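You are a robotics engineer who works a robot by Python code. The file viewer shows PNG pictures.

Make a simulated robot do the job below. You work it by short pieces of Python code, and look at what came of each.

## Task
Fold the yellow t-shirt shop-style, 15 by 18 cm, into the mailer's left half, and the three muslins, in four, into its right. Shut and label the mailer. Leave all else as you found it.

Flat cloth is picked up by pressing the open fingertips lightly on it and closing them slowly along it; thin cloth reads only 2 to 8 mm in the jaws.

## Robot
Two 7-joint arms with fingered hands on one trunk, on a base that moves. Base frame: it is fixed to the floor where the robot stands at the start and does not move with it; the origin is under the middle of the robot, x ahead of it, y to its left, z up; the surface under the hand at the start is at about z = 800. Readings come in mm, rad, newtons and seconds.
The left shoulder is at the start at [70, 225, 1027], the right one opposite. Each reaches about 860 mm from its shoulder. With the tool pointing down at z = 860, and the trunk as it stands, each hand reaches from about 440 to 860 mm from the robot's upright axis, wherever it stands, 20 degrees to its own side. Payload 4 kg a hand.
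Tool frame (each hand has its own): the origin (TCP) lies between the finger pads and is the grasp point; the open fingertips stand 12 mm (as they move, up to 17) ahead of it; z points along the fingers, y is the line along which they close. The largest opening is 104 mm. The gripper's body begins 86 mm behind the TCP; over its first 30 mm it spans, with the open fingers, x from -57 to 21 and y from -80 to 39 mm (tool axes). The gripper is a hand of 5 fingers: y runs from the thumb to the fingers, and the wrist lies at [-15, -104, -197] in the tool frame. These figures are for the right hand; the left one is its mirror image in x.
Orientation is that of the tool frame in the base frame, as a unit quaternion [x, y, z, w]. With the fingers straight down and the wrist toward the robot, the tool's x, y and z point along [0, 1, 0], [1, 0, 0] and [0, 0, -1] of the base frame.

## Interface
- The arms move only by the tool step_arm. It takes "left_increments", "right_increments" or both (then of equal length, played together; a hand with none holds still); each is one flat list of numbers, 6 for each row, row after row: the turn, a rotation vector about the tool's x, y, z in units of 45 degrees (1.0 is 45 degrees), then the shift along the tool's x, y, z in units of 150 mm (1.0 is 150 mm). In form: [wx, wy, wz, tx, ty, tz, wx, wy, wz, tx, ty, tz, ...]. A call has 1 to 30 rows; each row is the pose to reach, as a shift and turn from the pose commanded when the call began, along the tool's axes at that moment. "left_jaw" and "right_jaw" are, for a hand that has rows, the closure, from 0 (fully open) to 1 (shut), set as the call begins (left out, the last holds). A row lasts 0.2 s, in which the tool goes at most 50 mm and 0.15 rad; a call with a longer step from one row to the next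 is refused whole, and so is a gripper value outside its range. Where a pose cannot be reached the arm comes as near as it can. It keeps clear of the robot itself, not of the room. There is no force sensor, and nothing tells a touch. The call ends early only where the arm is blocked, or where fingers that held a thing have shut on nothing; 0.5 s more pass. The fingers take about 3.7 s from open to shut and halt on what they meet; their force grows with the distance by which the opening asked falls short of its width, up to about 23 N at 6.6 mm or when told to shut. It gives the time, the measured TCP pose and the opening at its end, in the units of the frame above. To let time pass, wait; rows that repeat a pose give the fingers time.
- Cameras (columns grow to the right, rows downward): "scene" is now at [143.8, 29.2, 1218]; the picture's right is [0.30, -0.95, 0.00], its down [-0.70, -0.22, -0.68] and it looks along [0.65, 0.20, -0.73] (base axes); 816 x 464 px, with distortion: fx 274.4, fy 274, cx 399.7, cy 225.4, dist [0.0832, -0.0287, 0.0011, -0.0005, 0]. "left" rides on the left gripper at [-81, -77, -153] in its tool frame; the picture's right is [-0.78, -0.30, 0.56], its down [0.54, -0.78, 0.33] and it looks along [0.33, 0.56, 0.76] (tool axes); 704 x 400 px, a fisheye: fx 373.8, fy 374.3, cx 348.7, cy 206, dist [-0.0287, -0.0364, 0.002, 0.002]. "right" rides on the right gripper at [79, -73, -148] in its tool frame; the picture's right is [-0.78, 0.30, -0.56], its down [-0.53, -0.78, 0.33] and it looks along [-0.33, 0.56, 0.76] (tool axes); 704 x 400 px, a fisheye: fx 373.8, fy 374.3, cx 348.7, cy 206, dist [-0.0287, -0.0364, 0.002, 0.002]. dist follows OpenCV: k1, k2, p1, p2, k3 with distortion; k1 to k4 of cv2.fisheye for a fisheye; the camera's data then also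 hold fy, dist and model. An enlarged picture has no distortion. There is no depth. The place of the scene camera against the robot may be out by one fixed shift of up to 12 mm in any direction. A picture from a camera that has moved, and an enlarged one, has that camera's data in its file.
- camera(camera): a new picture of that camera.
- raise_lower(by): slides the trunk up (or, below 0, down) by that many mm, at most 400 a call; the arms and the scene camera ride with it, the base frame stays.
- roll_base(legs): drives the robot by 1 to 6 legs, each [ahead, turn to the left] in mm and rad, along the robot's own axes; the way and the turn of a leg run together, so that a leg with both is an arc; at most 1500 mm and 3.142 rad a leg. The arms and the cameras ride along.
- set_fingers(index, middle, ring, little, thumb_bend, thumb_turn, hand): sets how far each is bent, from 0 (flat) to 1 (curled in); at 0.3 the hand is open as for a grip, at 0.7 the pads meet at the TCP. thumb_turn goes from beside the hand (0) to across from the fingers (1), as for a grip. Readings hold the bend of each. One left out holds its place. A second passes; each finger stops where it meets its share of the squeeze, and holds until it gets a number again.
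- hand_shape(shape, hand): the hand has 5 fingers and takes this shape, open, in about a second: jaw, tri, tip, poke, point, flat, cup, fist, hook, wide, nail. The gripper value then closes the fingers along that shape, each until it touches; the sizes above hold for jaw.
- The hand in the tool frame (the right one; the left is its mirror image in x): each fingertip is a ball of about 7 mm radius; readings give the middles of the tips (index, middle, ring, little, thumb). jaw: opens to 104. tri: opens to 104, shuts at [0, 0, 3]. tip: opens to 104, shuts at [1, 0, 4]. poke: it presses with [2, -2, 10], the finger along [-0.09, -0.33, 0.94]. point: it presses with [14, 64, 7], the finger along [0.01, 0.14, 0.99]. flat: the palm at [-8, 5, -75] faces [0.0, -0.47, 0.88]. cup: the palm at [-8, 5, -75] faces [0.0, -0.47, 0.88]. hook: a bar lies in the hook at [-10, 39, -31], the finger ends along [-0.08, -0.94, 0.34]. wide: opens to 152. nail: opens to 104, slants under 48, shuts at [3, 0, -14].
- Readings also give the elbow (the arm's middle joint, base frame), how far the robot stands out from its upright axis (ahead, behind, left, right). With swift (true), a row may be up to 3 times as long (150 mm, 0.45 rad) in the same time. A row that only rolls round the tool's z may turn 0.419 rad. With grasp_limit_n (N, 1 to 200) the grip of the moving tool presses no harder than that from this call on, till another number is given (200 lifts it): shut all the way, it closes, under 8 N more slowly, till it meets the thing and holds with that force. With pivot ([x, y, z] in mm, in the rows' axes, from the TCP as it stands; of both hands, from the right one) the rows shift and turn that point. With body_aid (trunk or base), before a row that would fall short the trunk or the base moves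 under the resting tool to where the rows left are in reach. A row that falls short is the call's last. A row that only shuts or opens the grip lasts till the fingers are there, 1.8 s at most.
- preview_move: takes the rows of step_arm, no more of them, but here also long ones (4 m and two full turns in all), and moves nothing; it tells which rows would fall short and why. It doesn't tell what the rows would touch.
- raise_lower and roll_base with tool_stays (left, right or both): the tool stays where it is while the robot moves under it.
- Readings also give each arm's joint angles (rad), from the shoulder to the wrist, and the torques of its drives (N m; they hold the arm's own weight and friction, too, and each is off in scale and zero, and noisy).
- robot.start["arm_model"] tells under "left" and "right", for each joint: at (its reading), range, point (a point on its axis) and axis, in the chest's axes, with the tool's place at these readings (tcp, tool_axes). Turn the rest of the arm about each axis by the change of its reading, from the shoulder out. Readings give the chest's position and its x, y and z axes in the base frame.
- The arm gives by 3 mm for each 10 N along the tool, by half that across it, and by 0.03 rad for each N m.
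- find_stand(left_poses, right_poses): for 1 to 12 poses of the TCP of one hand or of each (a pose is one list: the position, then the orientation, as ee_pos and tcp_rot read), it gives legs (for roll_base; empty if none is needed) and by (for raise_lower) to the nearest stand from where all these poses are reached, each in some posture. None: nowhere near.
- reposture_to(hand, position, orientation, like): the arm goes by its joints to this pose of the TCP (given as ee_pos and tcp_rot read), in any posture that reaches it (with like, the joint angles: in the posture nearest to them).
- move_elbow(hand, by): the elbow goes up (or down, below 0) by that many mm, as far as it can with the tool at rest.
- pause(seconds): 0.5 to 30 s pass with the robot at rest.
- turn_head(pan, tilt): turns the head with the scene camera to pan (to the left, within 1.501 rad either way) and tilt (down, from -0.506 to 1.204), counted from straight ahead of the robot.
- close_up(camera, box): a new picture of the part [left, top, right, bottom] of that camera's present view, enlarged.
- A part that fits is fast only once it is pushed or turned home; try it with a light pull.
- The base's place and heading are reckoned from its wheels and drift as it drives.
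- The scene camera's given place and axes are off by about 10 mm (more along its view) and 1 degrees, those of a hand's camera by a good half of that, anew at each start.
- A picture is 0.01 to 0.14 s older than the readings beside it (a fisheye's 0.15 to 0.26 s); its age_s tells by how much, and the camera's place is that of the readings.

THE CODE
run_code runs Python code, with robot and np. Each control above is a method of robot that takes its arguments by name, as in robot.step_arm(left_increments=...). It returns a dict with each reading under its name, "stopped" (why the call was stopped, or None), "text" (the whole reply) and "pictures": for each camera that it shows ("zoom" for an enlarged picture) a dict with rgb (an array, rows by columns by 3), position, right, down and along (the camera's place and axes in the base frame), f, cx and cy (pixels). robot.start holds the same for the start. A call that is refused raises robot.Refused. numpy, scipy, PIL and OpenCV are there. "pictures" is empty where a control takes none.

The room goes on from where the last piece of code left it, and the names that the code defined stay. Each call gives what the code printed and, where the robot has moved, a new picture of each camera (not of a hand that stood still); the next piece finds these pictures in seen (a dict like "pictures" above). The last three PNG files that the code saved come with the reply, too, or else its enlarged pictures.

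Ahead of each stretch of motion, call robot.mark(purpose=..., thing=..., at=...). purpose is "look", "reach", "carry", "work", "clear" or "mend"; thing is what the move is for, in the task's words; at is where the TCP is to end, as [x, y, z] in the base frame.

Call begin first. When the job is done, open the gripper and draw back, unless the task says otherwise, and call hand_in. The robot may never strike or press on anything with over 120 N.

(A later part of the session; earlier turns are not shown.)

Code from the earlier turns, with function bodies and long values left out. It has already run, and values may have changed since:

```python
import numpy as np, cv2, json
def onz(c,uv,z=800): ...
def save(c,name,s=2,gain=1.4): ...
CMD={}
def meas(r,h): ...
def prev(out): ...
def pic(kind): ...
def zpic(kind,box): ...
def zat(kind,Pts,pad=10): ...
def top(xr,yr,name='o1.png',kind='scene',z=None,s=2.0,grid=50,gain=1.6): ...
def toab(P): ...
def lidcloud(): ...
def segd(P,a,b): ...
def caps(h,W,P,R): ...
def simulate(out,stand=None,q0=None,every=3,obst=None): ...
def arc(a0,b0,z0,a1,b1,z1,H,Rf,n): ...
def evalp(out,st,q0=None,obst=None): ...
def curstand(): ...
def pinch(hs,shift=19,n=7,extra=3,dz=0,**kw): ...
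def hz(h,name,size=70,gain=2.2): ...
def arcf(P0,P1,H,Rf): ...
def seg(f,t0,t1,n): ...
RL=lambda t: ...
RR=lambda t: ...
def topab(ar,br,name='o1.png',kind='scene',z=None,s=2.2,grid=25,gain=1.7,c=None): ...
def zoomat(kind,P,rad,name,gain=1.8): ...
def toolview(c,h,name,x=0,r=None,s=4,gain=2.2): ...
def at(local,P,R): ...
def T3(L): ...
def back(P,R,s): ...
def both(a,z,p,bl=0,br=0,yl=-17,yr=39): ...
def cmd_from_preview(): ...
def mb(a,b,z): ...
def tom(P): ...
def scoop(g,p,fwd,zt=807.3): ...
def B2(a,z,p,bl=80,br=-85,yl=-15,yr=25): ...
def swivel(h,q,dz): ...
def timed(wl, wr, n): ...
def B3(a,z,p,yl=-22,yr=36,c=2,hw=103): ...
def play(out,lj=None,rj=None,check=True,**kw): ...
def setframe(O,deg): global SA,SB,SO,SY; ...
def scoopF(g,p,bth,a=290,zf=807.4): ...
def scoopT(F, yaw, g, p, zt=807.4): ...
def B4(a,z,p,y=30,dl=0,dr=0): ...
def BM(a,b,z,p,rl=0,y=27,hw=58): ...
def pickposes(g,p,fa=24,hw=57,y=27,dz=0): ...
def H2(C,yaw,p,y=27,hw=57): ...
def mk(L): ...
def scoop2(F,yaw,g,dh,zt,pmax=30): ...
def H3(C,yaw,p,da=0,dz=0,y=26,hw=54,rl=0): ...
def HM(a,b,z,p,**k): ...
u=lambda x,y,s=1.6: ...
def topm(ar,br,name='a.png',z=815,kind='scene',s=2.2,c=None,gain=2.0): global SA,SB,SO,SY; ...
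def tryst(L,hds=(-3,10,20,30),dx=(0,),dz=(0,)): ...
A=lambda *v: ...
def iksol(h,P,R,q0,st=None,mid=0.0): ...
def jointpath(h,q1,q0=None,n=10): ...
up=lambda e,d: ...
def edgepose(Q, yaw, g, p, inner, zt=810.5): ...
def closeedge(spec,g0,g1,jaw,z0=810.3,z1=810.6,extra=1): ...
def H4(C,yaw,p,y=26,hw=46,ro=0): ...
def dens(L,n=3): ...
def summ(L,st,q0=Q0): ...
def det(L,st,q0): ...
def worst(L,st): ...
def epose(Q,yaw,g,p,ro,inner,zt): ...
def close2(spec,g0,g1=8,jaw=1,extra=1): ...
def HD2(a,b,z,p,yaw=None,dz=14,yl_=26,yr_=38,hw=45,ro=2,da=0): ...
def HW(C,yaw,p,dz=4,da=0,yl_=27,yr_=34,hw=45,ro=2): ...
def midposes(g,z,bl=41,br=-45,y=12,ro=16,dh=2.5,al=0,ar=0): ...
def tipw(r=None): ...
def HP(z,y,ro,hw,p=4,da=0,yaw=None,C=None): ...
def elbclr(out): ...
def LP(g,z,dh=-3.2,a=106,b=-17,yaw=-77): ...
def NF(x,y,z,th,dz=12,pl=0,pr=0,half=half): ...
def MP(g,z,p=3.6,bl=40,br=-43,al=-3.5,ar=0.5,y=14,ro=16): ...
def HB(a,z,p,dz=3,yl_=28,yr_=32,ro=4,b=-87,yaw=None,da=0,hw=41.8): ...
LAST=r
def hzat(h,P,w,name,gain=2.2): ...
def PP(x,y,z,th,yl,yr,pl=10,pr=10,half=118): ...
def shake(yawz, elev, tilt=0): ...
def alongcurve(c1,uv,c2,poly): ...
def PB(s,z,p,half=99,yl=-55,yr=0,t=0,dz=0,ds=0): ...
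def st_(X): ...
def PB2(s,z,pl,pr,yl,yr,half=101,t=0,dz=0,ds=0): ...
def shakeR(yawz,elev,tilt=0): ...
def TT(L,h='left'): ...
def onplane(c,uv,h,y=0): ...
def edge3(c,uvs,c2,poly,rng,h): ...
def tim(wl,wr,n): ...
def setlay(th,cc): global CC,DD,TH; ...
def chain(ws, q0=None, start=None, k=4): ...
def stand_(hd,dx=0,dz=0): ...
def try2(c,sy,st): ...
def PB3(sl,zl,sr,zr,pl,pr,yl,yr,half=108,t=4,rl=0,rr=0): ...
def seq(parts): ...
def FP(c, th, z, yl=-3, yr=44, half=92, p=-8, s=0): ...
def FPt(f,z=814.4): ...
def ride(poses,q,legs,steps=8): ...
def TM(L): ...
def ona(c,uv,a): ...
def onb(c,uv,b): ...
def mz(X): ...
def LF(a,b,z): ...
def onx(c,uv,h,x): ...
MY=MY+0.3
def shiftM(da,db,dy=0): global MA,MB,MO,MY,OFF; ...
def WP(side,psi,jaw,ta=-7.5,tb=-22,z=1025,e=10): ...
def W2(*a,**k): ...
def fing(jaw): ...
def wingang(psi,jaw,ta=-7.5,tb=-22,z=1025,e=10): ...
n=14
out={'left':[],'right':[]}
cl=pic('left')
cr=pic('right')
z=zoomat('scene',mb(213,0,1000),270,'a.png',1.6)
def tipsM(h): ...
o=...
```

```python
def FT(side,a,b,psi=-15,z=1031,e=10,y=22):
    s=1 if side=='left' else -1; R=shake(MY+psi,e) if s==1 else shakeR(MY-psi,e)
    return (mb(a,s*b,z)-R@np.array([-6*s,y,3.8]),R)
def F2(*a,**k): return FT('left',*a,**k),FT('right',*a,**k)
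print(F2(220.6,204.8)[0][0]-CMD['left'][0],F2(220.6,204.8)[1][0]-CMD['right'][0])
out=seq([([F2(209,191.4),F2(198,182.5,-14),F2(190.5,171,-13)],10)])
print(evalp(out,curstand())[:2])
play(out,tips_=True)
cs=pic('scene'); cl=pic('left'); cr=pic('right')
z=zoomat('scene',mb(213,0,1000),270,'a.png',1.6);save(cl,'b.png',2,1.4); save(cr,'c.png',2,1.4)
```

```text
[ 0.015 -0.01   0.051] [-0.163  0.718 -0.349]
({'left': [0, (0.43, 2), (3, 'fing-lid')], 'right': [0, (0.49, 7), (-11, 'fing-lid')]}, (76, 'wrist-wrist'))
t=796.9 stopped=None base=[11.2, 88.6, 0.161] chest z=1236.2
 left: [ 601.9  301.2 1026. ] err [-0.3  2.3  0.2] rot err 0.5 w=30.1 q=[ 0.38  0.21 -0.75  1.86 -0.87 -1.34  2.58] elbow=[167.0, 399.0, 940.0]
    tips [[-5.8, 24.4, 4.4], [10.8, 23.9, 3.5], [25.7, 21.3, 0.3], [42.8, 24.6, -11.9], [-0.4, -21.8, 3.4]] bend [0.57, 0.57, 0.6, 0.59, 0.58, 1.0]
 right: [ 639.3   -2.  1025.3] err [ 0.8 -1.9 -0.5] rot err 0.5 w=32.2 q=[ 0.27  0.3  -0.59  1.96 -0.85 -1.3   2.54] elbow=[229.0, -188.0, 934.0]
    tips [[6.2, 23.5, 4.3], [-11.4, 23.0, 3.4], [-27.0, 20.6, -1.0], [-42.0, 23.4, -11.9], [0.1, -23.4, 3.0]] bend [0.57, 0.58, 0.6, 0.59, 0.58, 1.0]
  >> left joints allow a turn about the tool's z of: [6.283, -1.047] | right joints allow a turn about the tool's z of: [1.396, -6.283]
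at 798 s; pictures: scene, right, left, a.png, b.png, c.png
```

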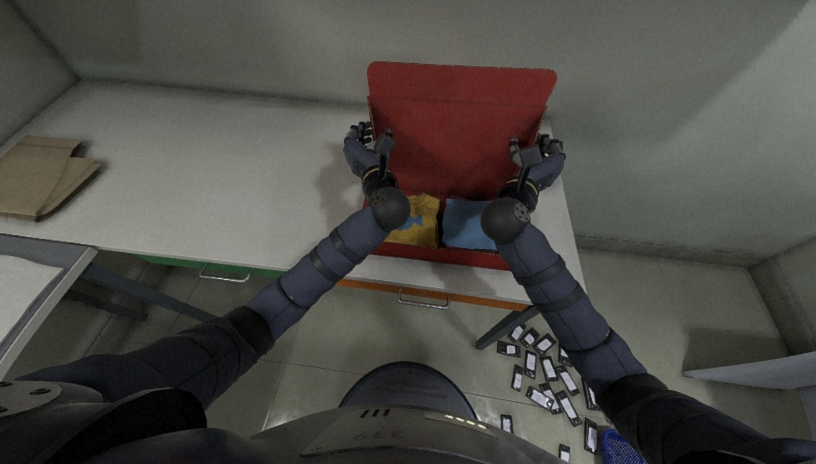

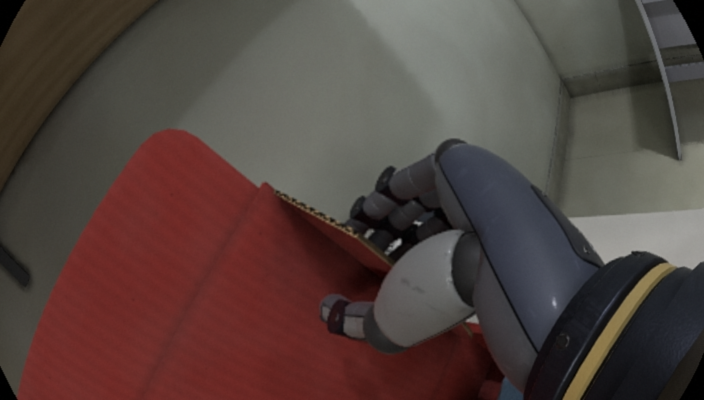

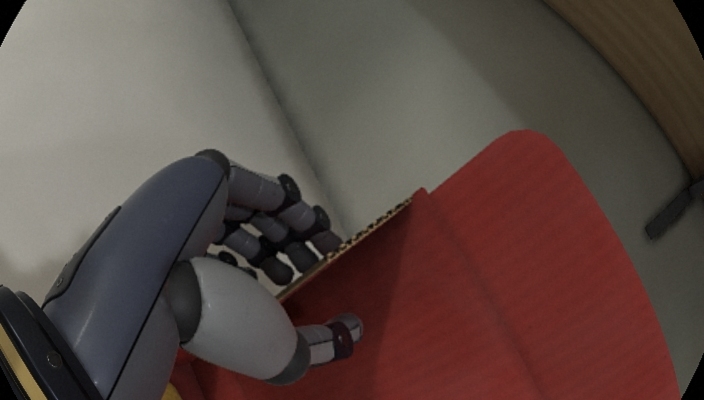

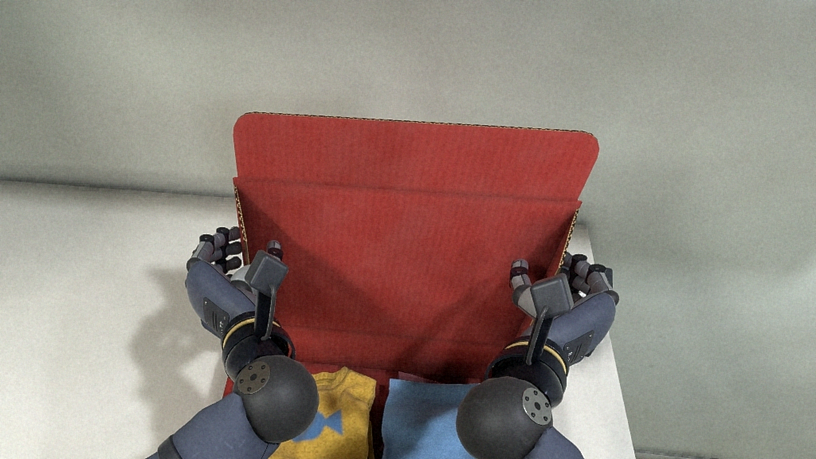

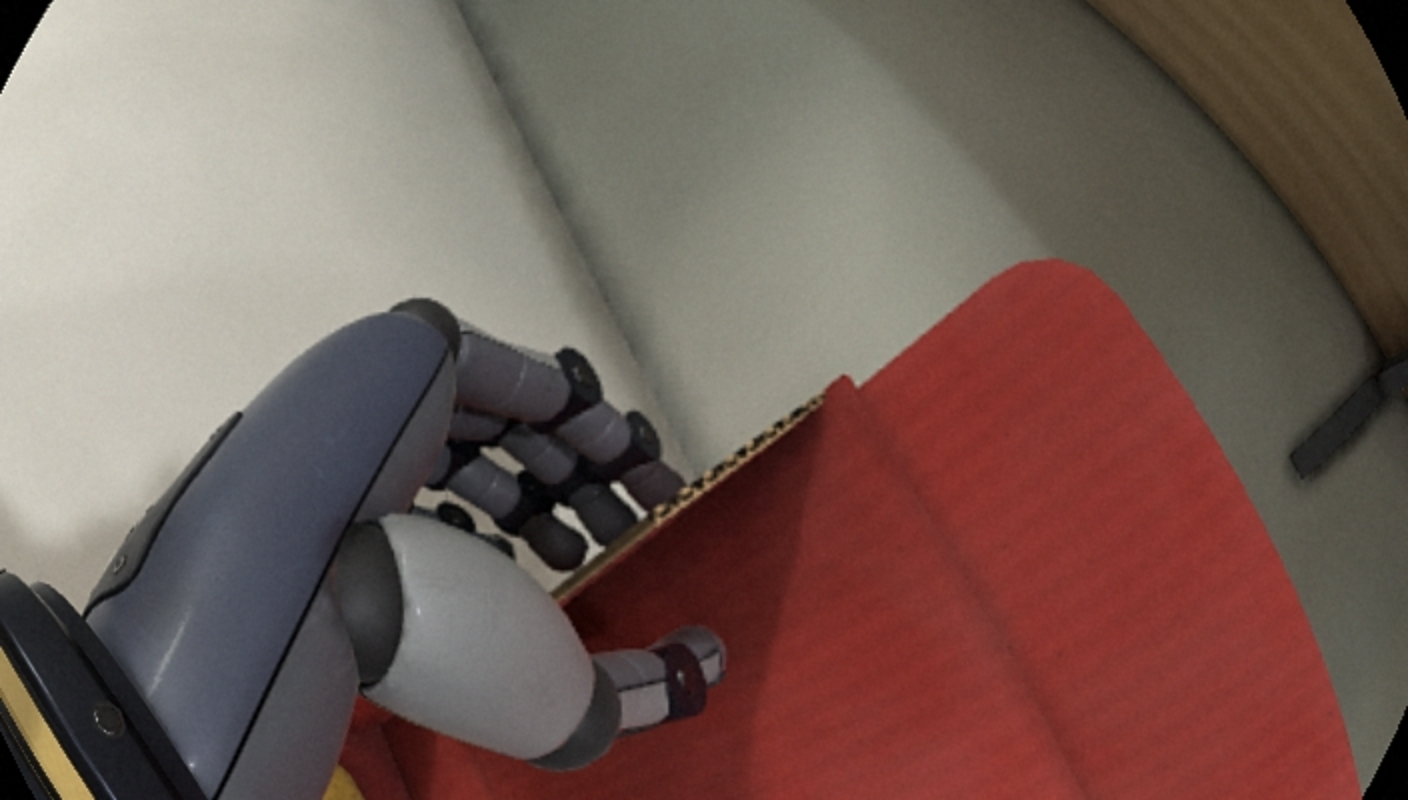

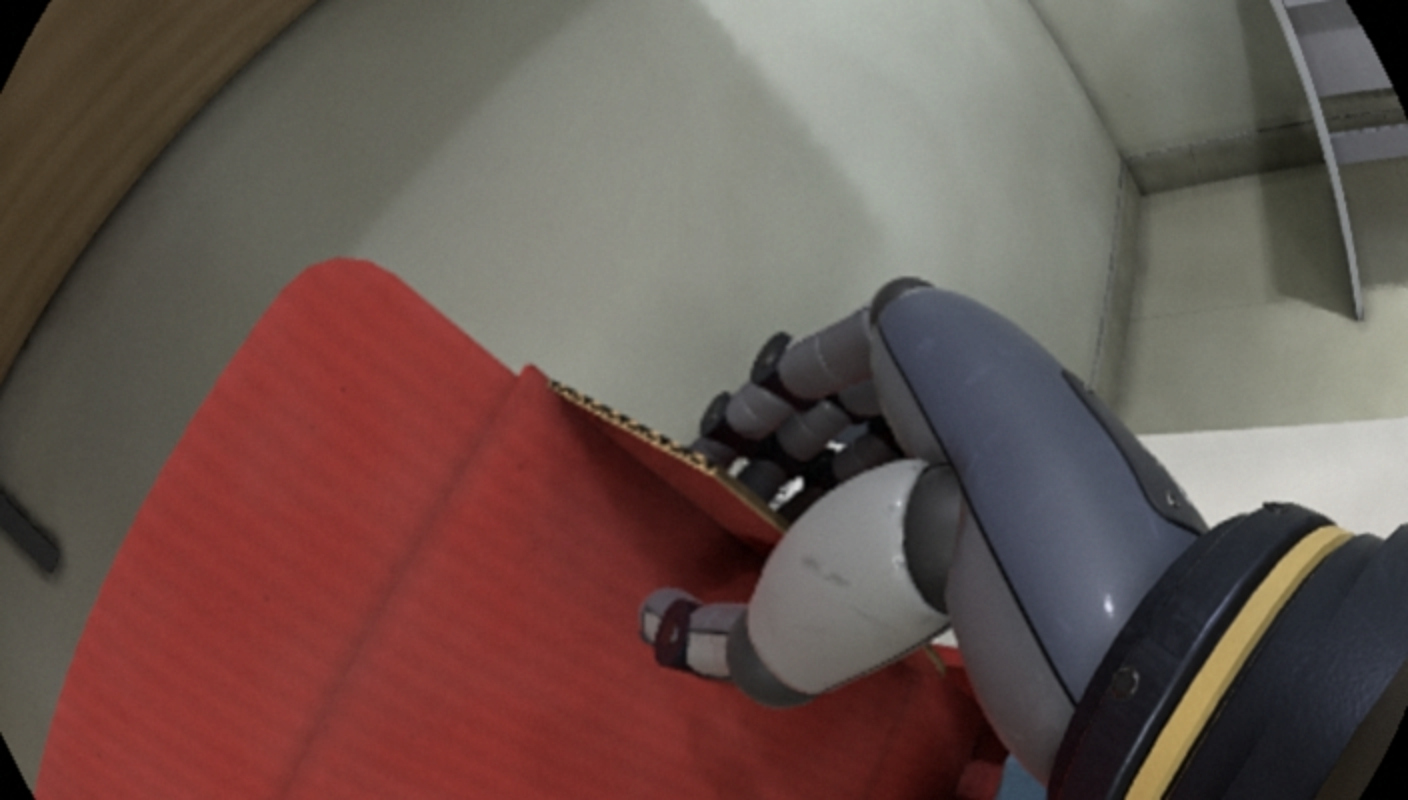

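```python
o=TM([('Ltip',[(cl,(654/2,516/2)),(z,(244,227))]),('Rtip',[(cr,(715/2,467/2)),(z,(566,249))]),('Lcr',[(cl,(824/2,397/2)),(z,(235,184))]),('Rcr',[(cr,(549/2,383/2)),(z,(579,208))]),('Lc',[(cl,(846/2,376/2)),(z,(233,177))]),('Rc',[(cr,(529/2,365/2)),(z,(582,201))])])
for nm,c,uv,zz in (('Lt',cl,(654/2,516/2),1054),('Rt',cr,(715/2,467/2),1054),('Lc',cl,(846/2,376/2),1084),('Rc',cr,(529/2,365/2),1084),('sLt',z,(244,227),1054),('sRt',z,(566,249),1054),('sLc',z,(233,177),1084),('sRc',z,(582,201),1084)):
    print(nm,tom(onz(c,uv,zz)).round(1))
print(tipsM('left'),tipsM('right'))
for r in (robot.start,): pass
print(LAST['left_joint torques'],LAST['right_joint torques'])
```

```text
Ltip mb [179.4 163.6] z 1039.5 xy [599. 312.] [6.8 6.8]
Rtip mb [ 291.2 -217.1] z 963.3 xy [756. -53.] [4.3 4.3]
Lcr mb [214.  175.3] z 1073.2 xy [632. 327.] [0.7 0.7]
Rcr mb [ 214.2 -174.2] z 1073.8 xy [674. -19.] [0.7 0.7]
Lc mb [213.3 176. ] z 1081.6 xy [631. 328.] [0.4 0.4]
Rc mb [ 213.6 -174. ] z 1082.0 xy [674. -19.] [1.1 1.1]
Lt [[148.7 154.9]]
Rt [[ 147.2 -158.5]]
Lc [[205.3 173.5]]
Rc [[ 206.2 -172.4]]
sLt [[171.6 158.8]]
sRt [[ 176.3 -164.1]]
sLc [[210.  174.7]]
sRc [[ 210.7 -171.6]]
[[ 191.4  175.6 1030.8]
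 [ 187.6  175.8 1014.6]
 [ 181.5  174.5 1000.5]
 [ 167.5  180.9  985.8]
 [ 179.5  130.9 1025.9]] [[ 191.7 -174.4 1030.7]
 [ 187.7 -174.8 1013.5]
 [ 180.3 -174.   998.9]
 [ 167.8 -179.6  986.1]
 [ 179.2 -129.1 1024.8]]
[10.68, -6.6, -0.11, 5.96, -0.29, 2.07, -0.12] [12.35, -1.87, -0.94, 7.48, -0.04, 2.05, -0.06]
at 798 s; pictures: none, as the robot has not moved
```

```python
out={h:[CMD[h]]*4 for h in ('left','right')}
play(out,lj=.35,rj=.35,tips_=True)
cs=pic('scene'); cl=pic('left'); cr=pic('right')
z=zoomat('scene',mb(213,0,1000),270,'a.png',1.6);save(cl,'b.png',2,1.4); save(cr,'c.png',2,1.4)
print(tipsM('left'),tipsM('right'));print(LAST['left_joint torques'],LAST['right_joint torques'])
```

```text
t=799.6 stopped=None base=[11.3, 88.6, 0.161] chest z=1236.3
 left: [ 602.4  297.5 1026.4] err [ 0.2 -1.4  0.6] rot err 0.4 w=67.9 q=[ 0.38  0.2  -0.76  1.86 -0.86 -1.34  2.58] elbow=[168.0, 398.0, 940.0]
    tips [[-5.4, 41.4, 3.7], [10.8, 41.8, 2.9], [26.4, 41.1, 0.1], [43.7, 44.4, -12.8], [-0.2, -42.1, 2.8]] bend [0.44, 0.44, 0.44, 0.43, 0.44, 0.99]
 right: [ 638.4    1.5 1025.7] err [-0.1  1.6 -0.1] rot err 0.2 w=67.2 q=[ 0.27  0.3  -0.6   1.97 -0.84 -1.3   2.54] elbow=[229.0, -188.0, 934.0]
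    tips [[6.0, 40.9, 4.7], [-11.2, 41.6, 3.6], [-27.9, 40.9, -0.1], [-42.4, 43.8, -13.1], [-0.3, -42.2, 3.4]] bend [0.44, 0.44, 0.44, 0.43, 0.45, 0.99]
  >> left joints allow a turn about the tool's z of: [6.283, -1.047] | right joints allow a turn about the tool's z of: [1.396, -6.283]
[[ 194.9  188.5 1030.9]
 [ 191.4  189.6 1015. ]
 [ 186.   190.1 1000.2]
 [ 171.4  196.8  985.3]
 [ 174.1  107.5 1026.3]] [[ 195.8 -187.5 1030.8]
 [ 192.  -189.2 1014.1]
 [ 185.4 -190.   998.3]
 [ 171.1 -196.3  986.3]
 [ 174.5 -107.2 1024.8]]
[10.78, -2.63, 3.2, 4.95, -0.78, 0.56, -0.04] [11.81, 0.09, 2.3, 6.14, -0.67, 0.72, 0.04]
at 800 s; pictures: scene, right, left, a.png, b.png, c.png
```

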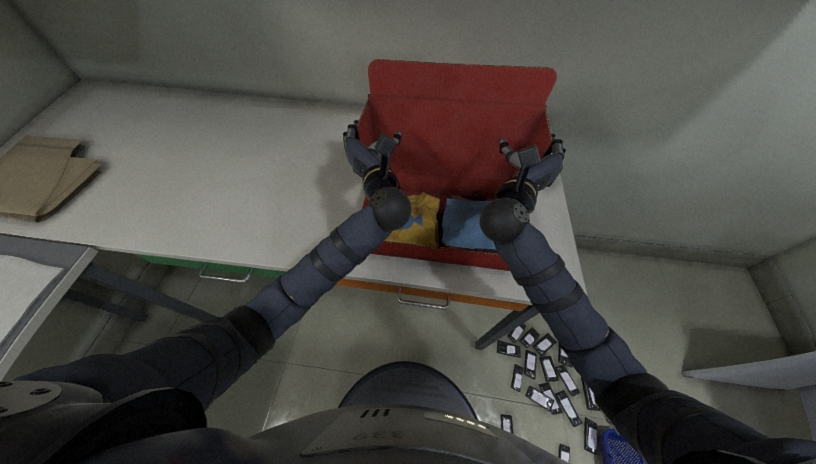

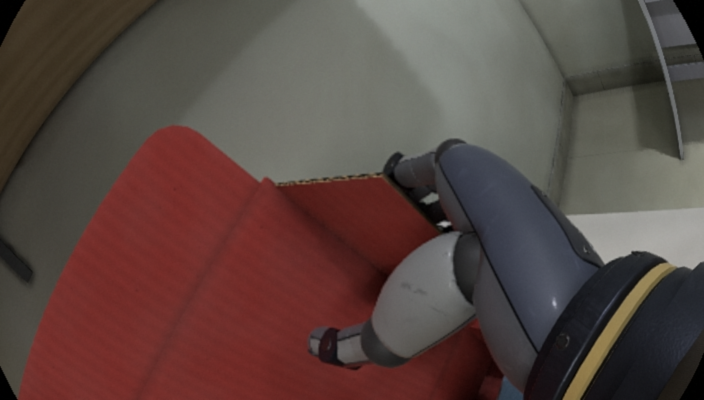

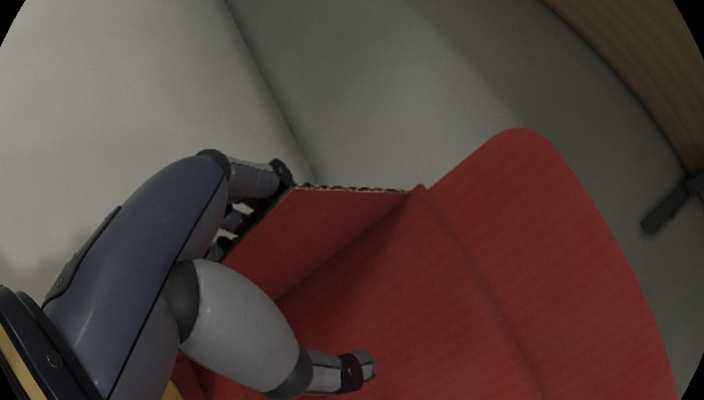

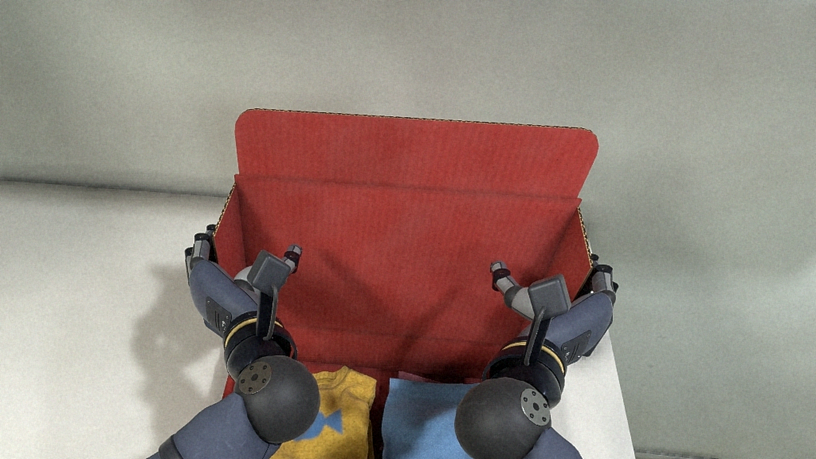

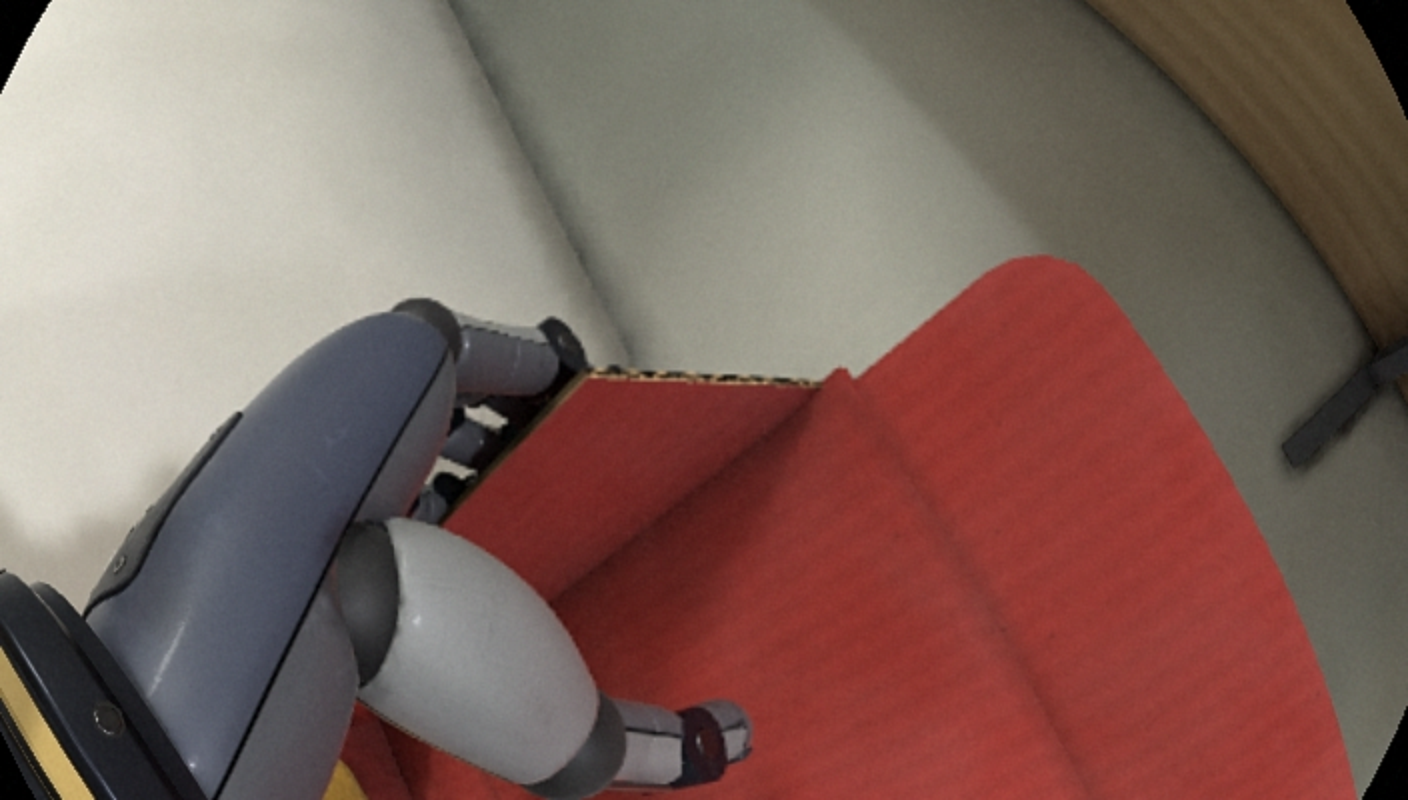

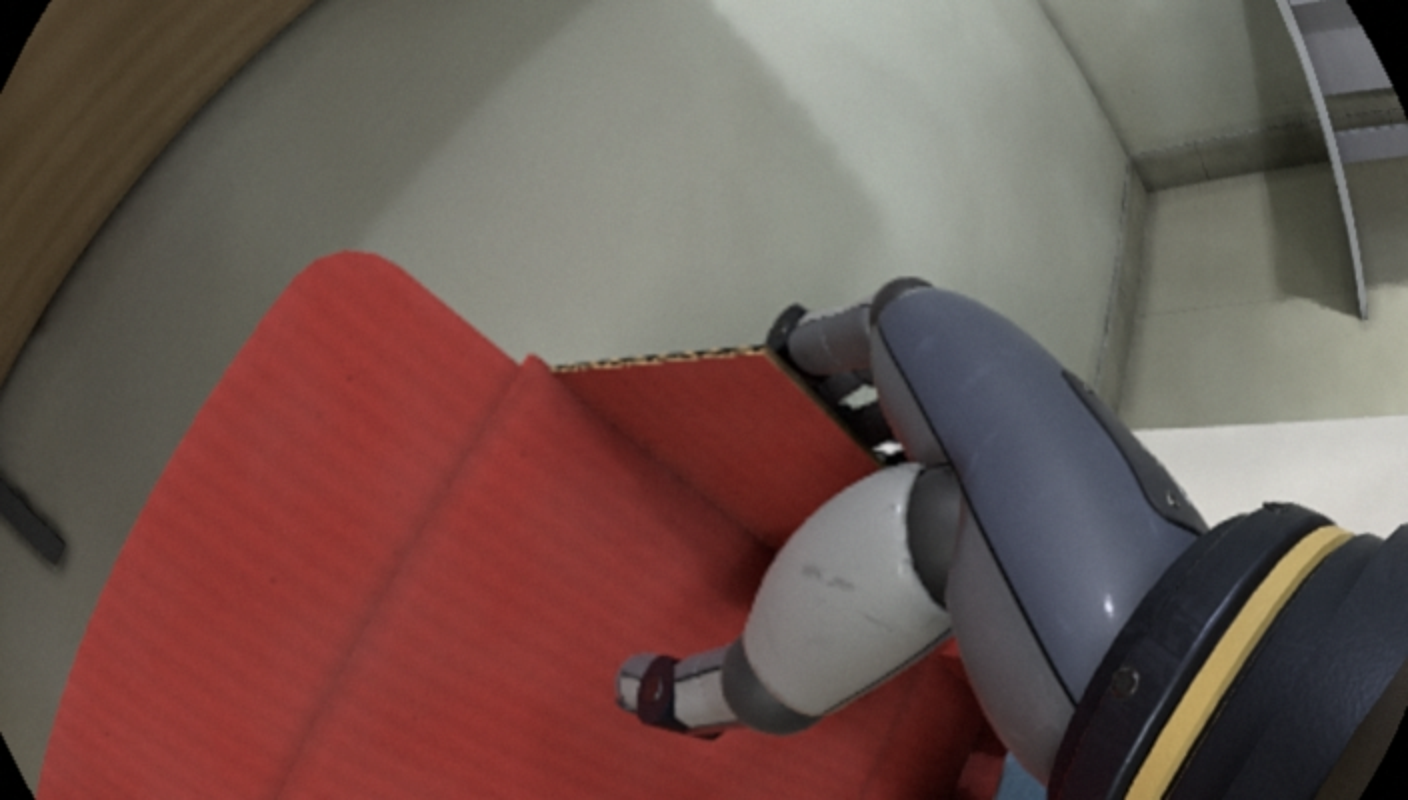

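```python
o=TM([('Ltip',[(cl,(590/2,372/2)),(z,(213,232))]),('Rtip',[(cr,(766/2,348/2)),(z,(594,268))]),('Lcr',[(cl,(820/2,384/2)),(z,(236,182))]),('Rcr',[(cr,(551/2,370/2)),(z,(579,206))]),('Lc',[(cl,(843/2,369/2)),(z,(234,174))]),('Rc',[(cr,(531/2,354/2)),(z,(582,199))])])
for nm,c,uv,zz in (('Lt',cl,(590/2,372/2),1054),('Rt',cr,(766/2,348/2),1054),('Lcr',cl,(820/2,384/2),1075),('Rcr',cr,(551/2,370/2),1075),('sLt',z,(213,232),1054),('sRt',z,(594,268),1054)):
    print(nm,tom(onz(c,uv,zz)).round(1))
```

```text
Ltip mb [155.2 188. ] z 1054.9 xy [572. 333.] [2.4 2.4]
Rtip mb [ 147.9 -186.5] z 1056.2 xy [610. -40.] [0.7 0.7]
Lcr mb [214.7 174. ] z 1075.1 xy [633. 326.] [0.9 0.9]
Rcr mb [ 216.1 -174.7] z 1074.7 xy [676. -20.] [0.9 0.9]
Lc mb [220.2 175.9] z 1080.8 xy [638. 329.] [0.1 0.1]
Rc mb [ 216.1 -174.5] z 1082.4 xy [676. -20.] [1. 1.]
Lt [[152.4 187.6]]
Rt [[ 150.4 -188.9]]
Lcr [[213.9 174.6]]
Rcr [[ 215.1 -175.2]]
sLt [[160.1 188.8]]
sRt [[ 151.4 -187.7]]
at 800 s; pictures: none, as the robot has not moved
```

```python
def WT(th,r,psi,gap=0,ca=215.5,cb=174.5):
    t=np.radians(th); n_=8.5+gap
    return F2(ca-r*np.sin(t)+n_*np.cos(t),cb+r*np.cos(t)+n_*np.sin(t),psi,y=41.3)
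out=seq([([WT(78,36,-18,gap=5),WT(78,52,-24,gap=3),WT(95,50,-25),WT(109,48.5,-25,-1),WT(120,47,-25,-1.7)],13)])
print(evalp(out,curstand())[:2])
play(out,tips_=True)
cs=pic('scene'); cl=pic('left'); cr=pic('right')
z=zoomat('scene',mb(213,0,1000),270,'a.png',1.6);save(cl,'b.png',2,1.4); save(cr,'c.png',2,1.4)
print(tipsM('left'),tipsM('right'));print(LAST['left_joint torques'],LAST['right_joint torques'])
```

```text
({'left': [0, (0.44, 7), (29, 'fing-lid')], 'right': [0, (0.37, 4), (18, 'fing-lid')]}, (80, 'wrist-wrist'))
t=802.9 stopped=None base=[11.2, 88.6, 0.161] chest z=1236.6
 left: [ 573.7  265.4 1026.7] err [-0.9 -0.8  0.9] rot err 0.5 w=66.5 q=[ 0.33  0.3  -0.8   2.   -0.76 -1.24  2.54] elbow=[143.0, 427.0, 939.0]
    tips [[-5.9, 39.9, 4.0], [11.1, 40.4, 4.1], [26.8, 41.9, -0.1], [41.8, 43.3, -12.3], [-0.2, -42.1, 2.8]] bend [0.45, 0.45, 0.44, 0.44, 0.44, 0.99]
 right: [ 603.6   25.7 1026.7] err [-0.4  0.7  0.9] rot err 0.4 w=65.5 q=[ 0.19  0.39 -0.61  2.1  -0.74 -1.18  2.5 ] elbow=[208.0, -221.0, 936.0]
    tips [[5.9, 41.2, 4.0], [-12.3, 40.3, 3.8], [-27.1, 42.5, -0.1], [-41.8, 43.1, -13.0], [-0.3, -42.2, 3.4]] bend [0.44, 0.45, 0.44, 0.45, 0.45, 0.99]
  >> left joints allow a turn about the tool's z of: [6.283, -1.396] | right joints allow a turn about the tool's z of: [1.745, -5.934]
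[[ 169.7  155.  1031.7]
 [ 167.3  156.6 1015. ]
 [ 161.6  160.9 1000.3]
 [ 148.8  168.2  987.7]
 [ 133.6   81.3 1026.5]] [[ 171.1 -156.1 1031.7]
 [ 167.6 -156.7 1013.8]
 [ 162.6 -161.4  999.9]
 [ 149.  -168.3  987.7]
 [ 134.7  -81.1 1025.9]]
[9.52, -1.62, 2.5, 5.45, -0.47, 1.31, -0.12] [10.25, 1.03, 1.47, 6.66, -0.31, 1.36, -0.03]
at 803 s; pictures: scene, right, left, a.png, b.png, c.png
```

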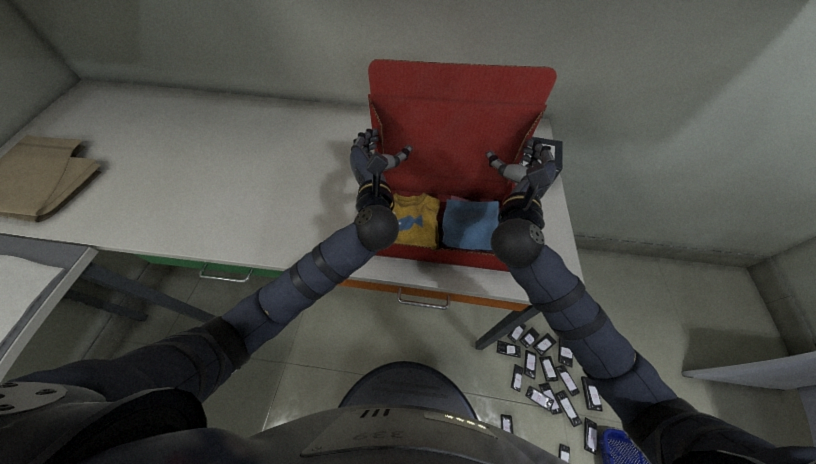

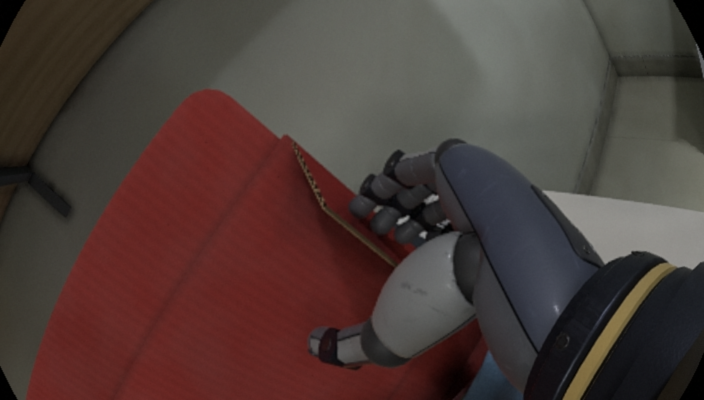

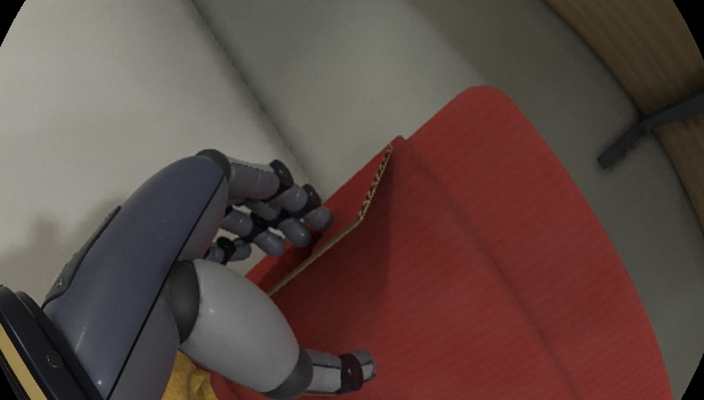

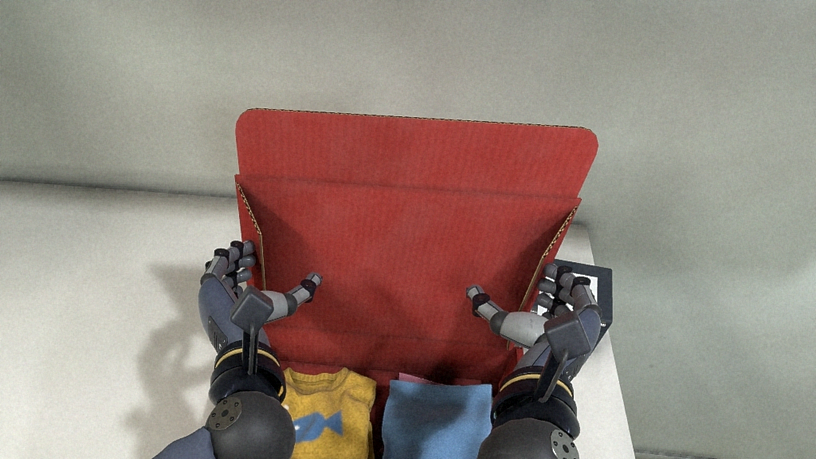

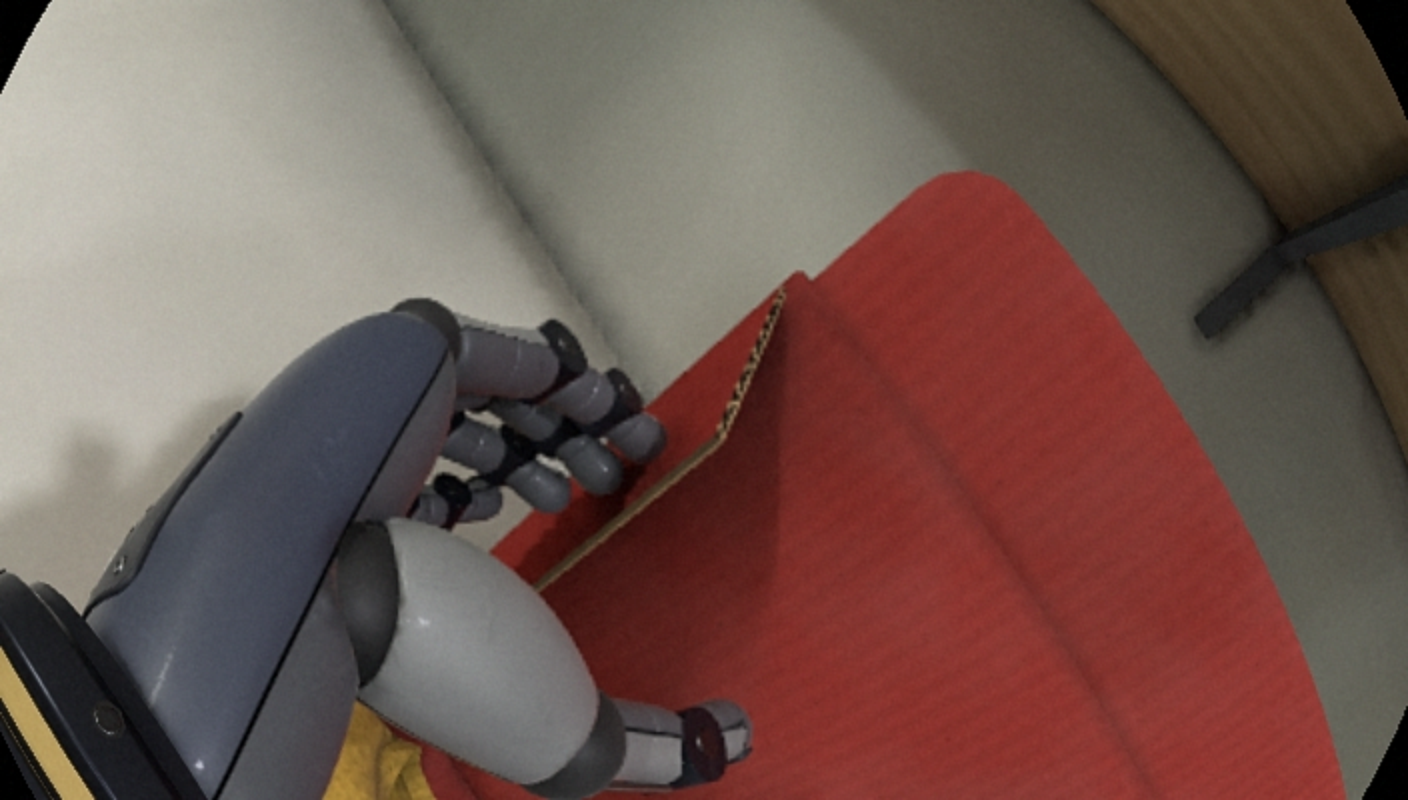

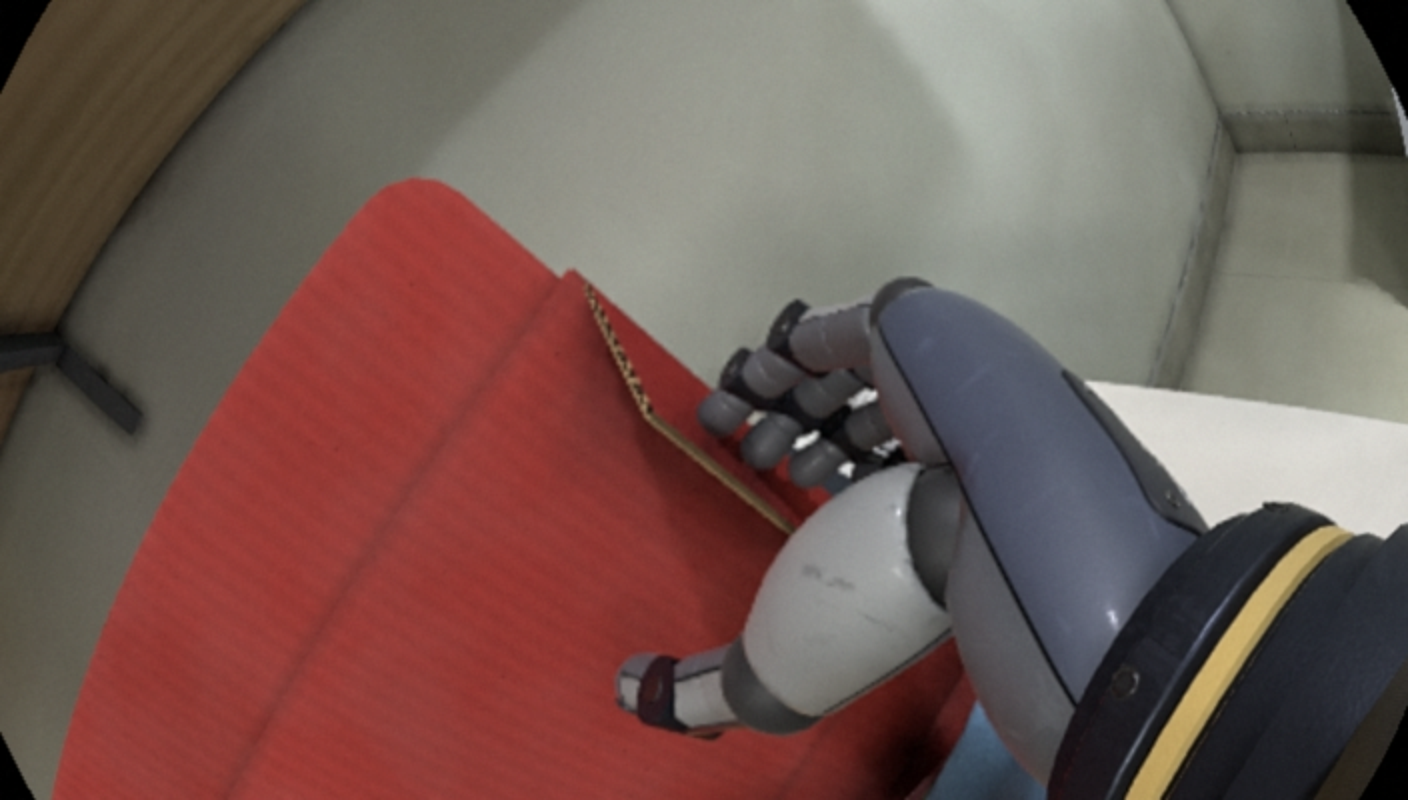

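```python
def wang(c,t,cr_):
    T=tom(onz(c,t,1054))[0]; C=tom(onz(c,cr_,1075))[0]; d=T-C; return T.round(1),C.round(1),np.degrees(np.arctan2(-d[0],d[1]*np.sign(C[1]))).round(1)
print(wang(cl,(722/2,438/2),(783/2,293/2)),wang(cr,(650/2,415/2),(586/2,286/2)))
robot.mark(purpose='clear',thing='mailer lid wings',at=list(WT(78,50,-25,3)[0][0]))
out=seq([([WT(105,49,-25),WT(90,50,-25),WT(78,50,-25,3)],7)])
play(out,tips_=False)
cs=pic('scene'); cl=pic('left'); cr=pic('right')
z=zoomat('scene',mb(213,0,1000),270,'a.png',1.6);save(cl,'b.png',2,1.4); save(cr,'c.png',2,1.4)
print(tipsM('left')[0],tipsM('right')[0]);print(LAST['left_joint torques'],LAST['right_joint torques'])
```

```text
(array([162.9, 140.6]), array([211.5, 171.9]), np.float64(122.9)) (array([ 161.8, -142.5]), array([ 217.4, -173.6]), np.float64(119.2))
t=804.8 stopped=None base=[11.3, 88.6, 0.161] chest z=1236.7
 left: [ 567.7  303.7 1026.2] err [ 0.2 -1.2  0.4] rot err 0.2 w=66.8 q=[ 0.3   0.41 -0.75  2.06 -0.7  -1.19  2.56] elbow=[127.0, 459.0, 947.0]
 right: [ 605.9  -12.9 1025.8] err [-0.4  1.3  0. ] rot err 0.3 w=66.5 q=[ 0.15  0.5  -0.55  2.14 -0.66 -1.13  2.53] elbow=[198.1, -257.0, 947.0]
  >> left joints allow a turn about the tool's z of: [5.934, -1.92] | right joints allow a turn about the tool's z of: [2.094, -3.84]
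[ 168.6  193.6 1031.2] [ 168.1 -193.5 1031.7]
[9.02, 1.12, 4.27, 4.81, -0.81, 0.77, 0.0] [10.0, 3.05, 2.97, 6.41, -0.76, 0.63, -0.03]
at 805 s; pictures: scene, right, left, a.png, b.png, c.png
```

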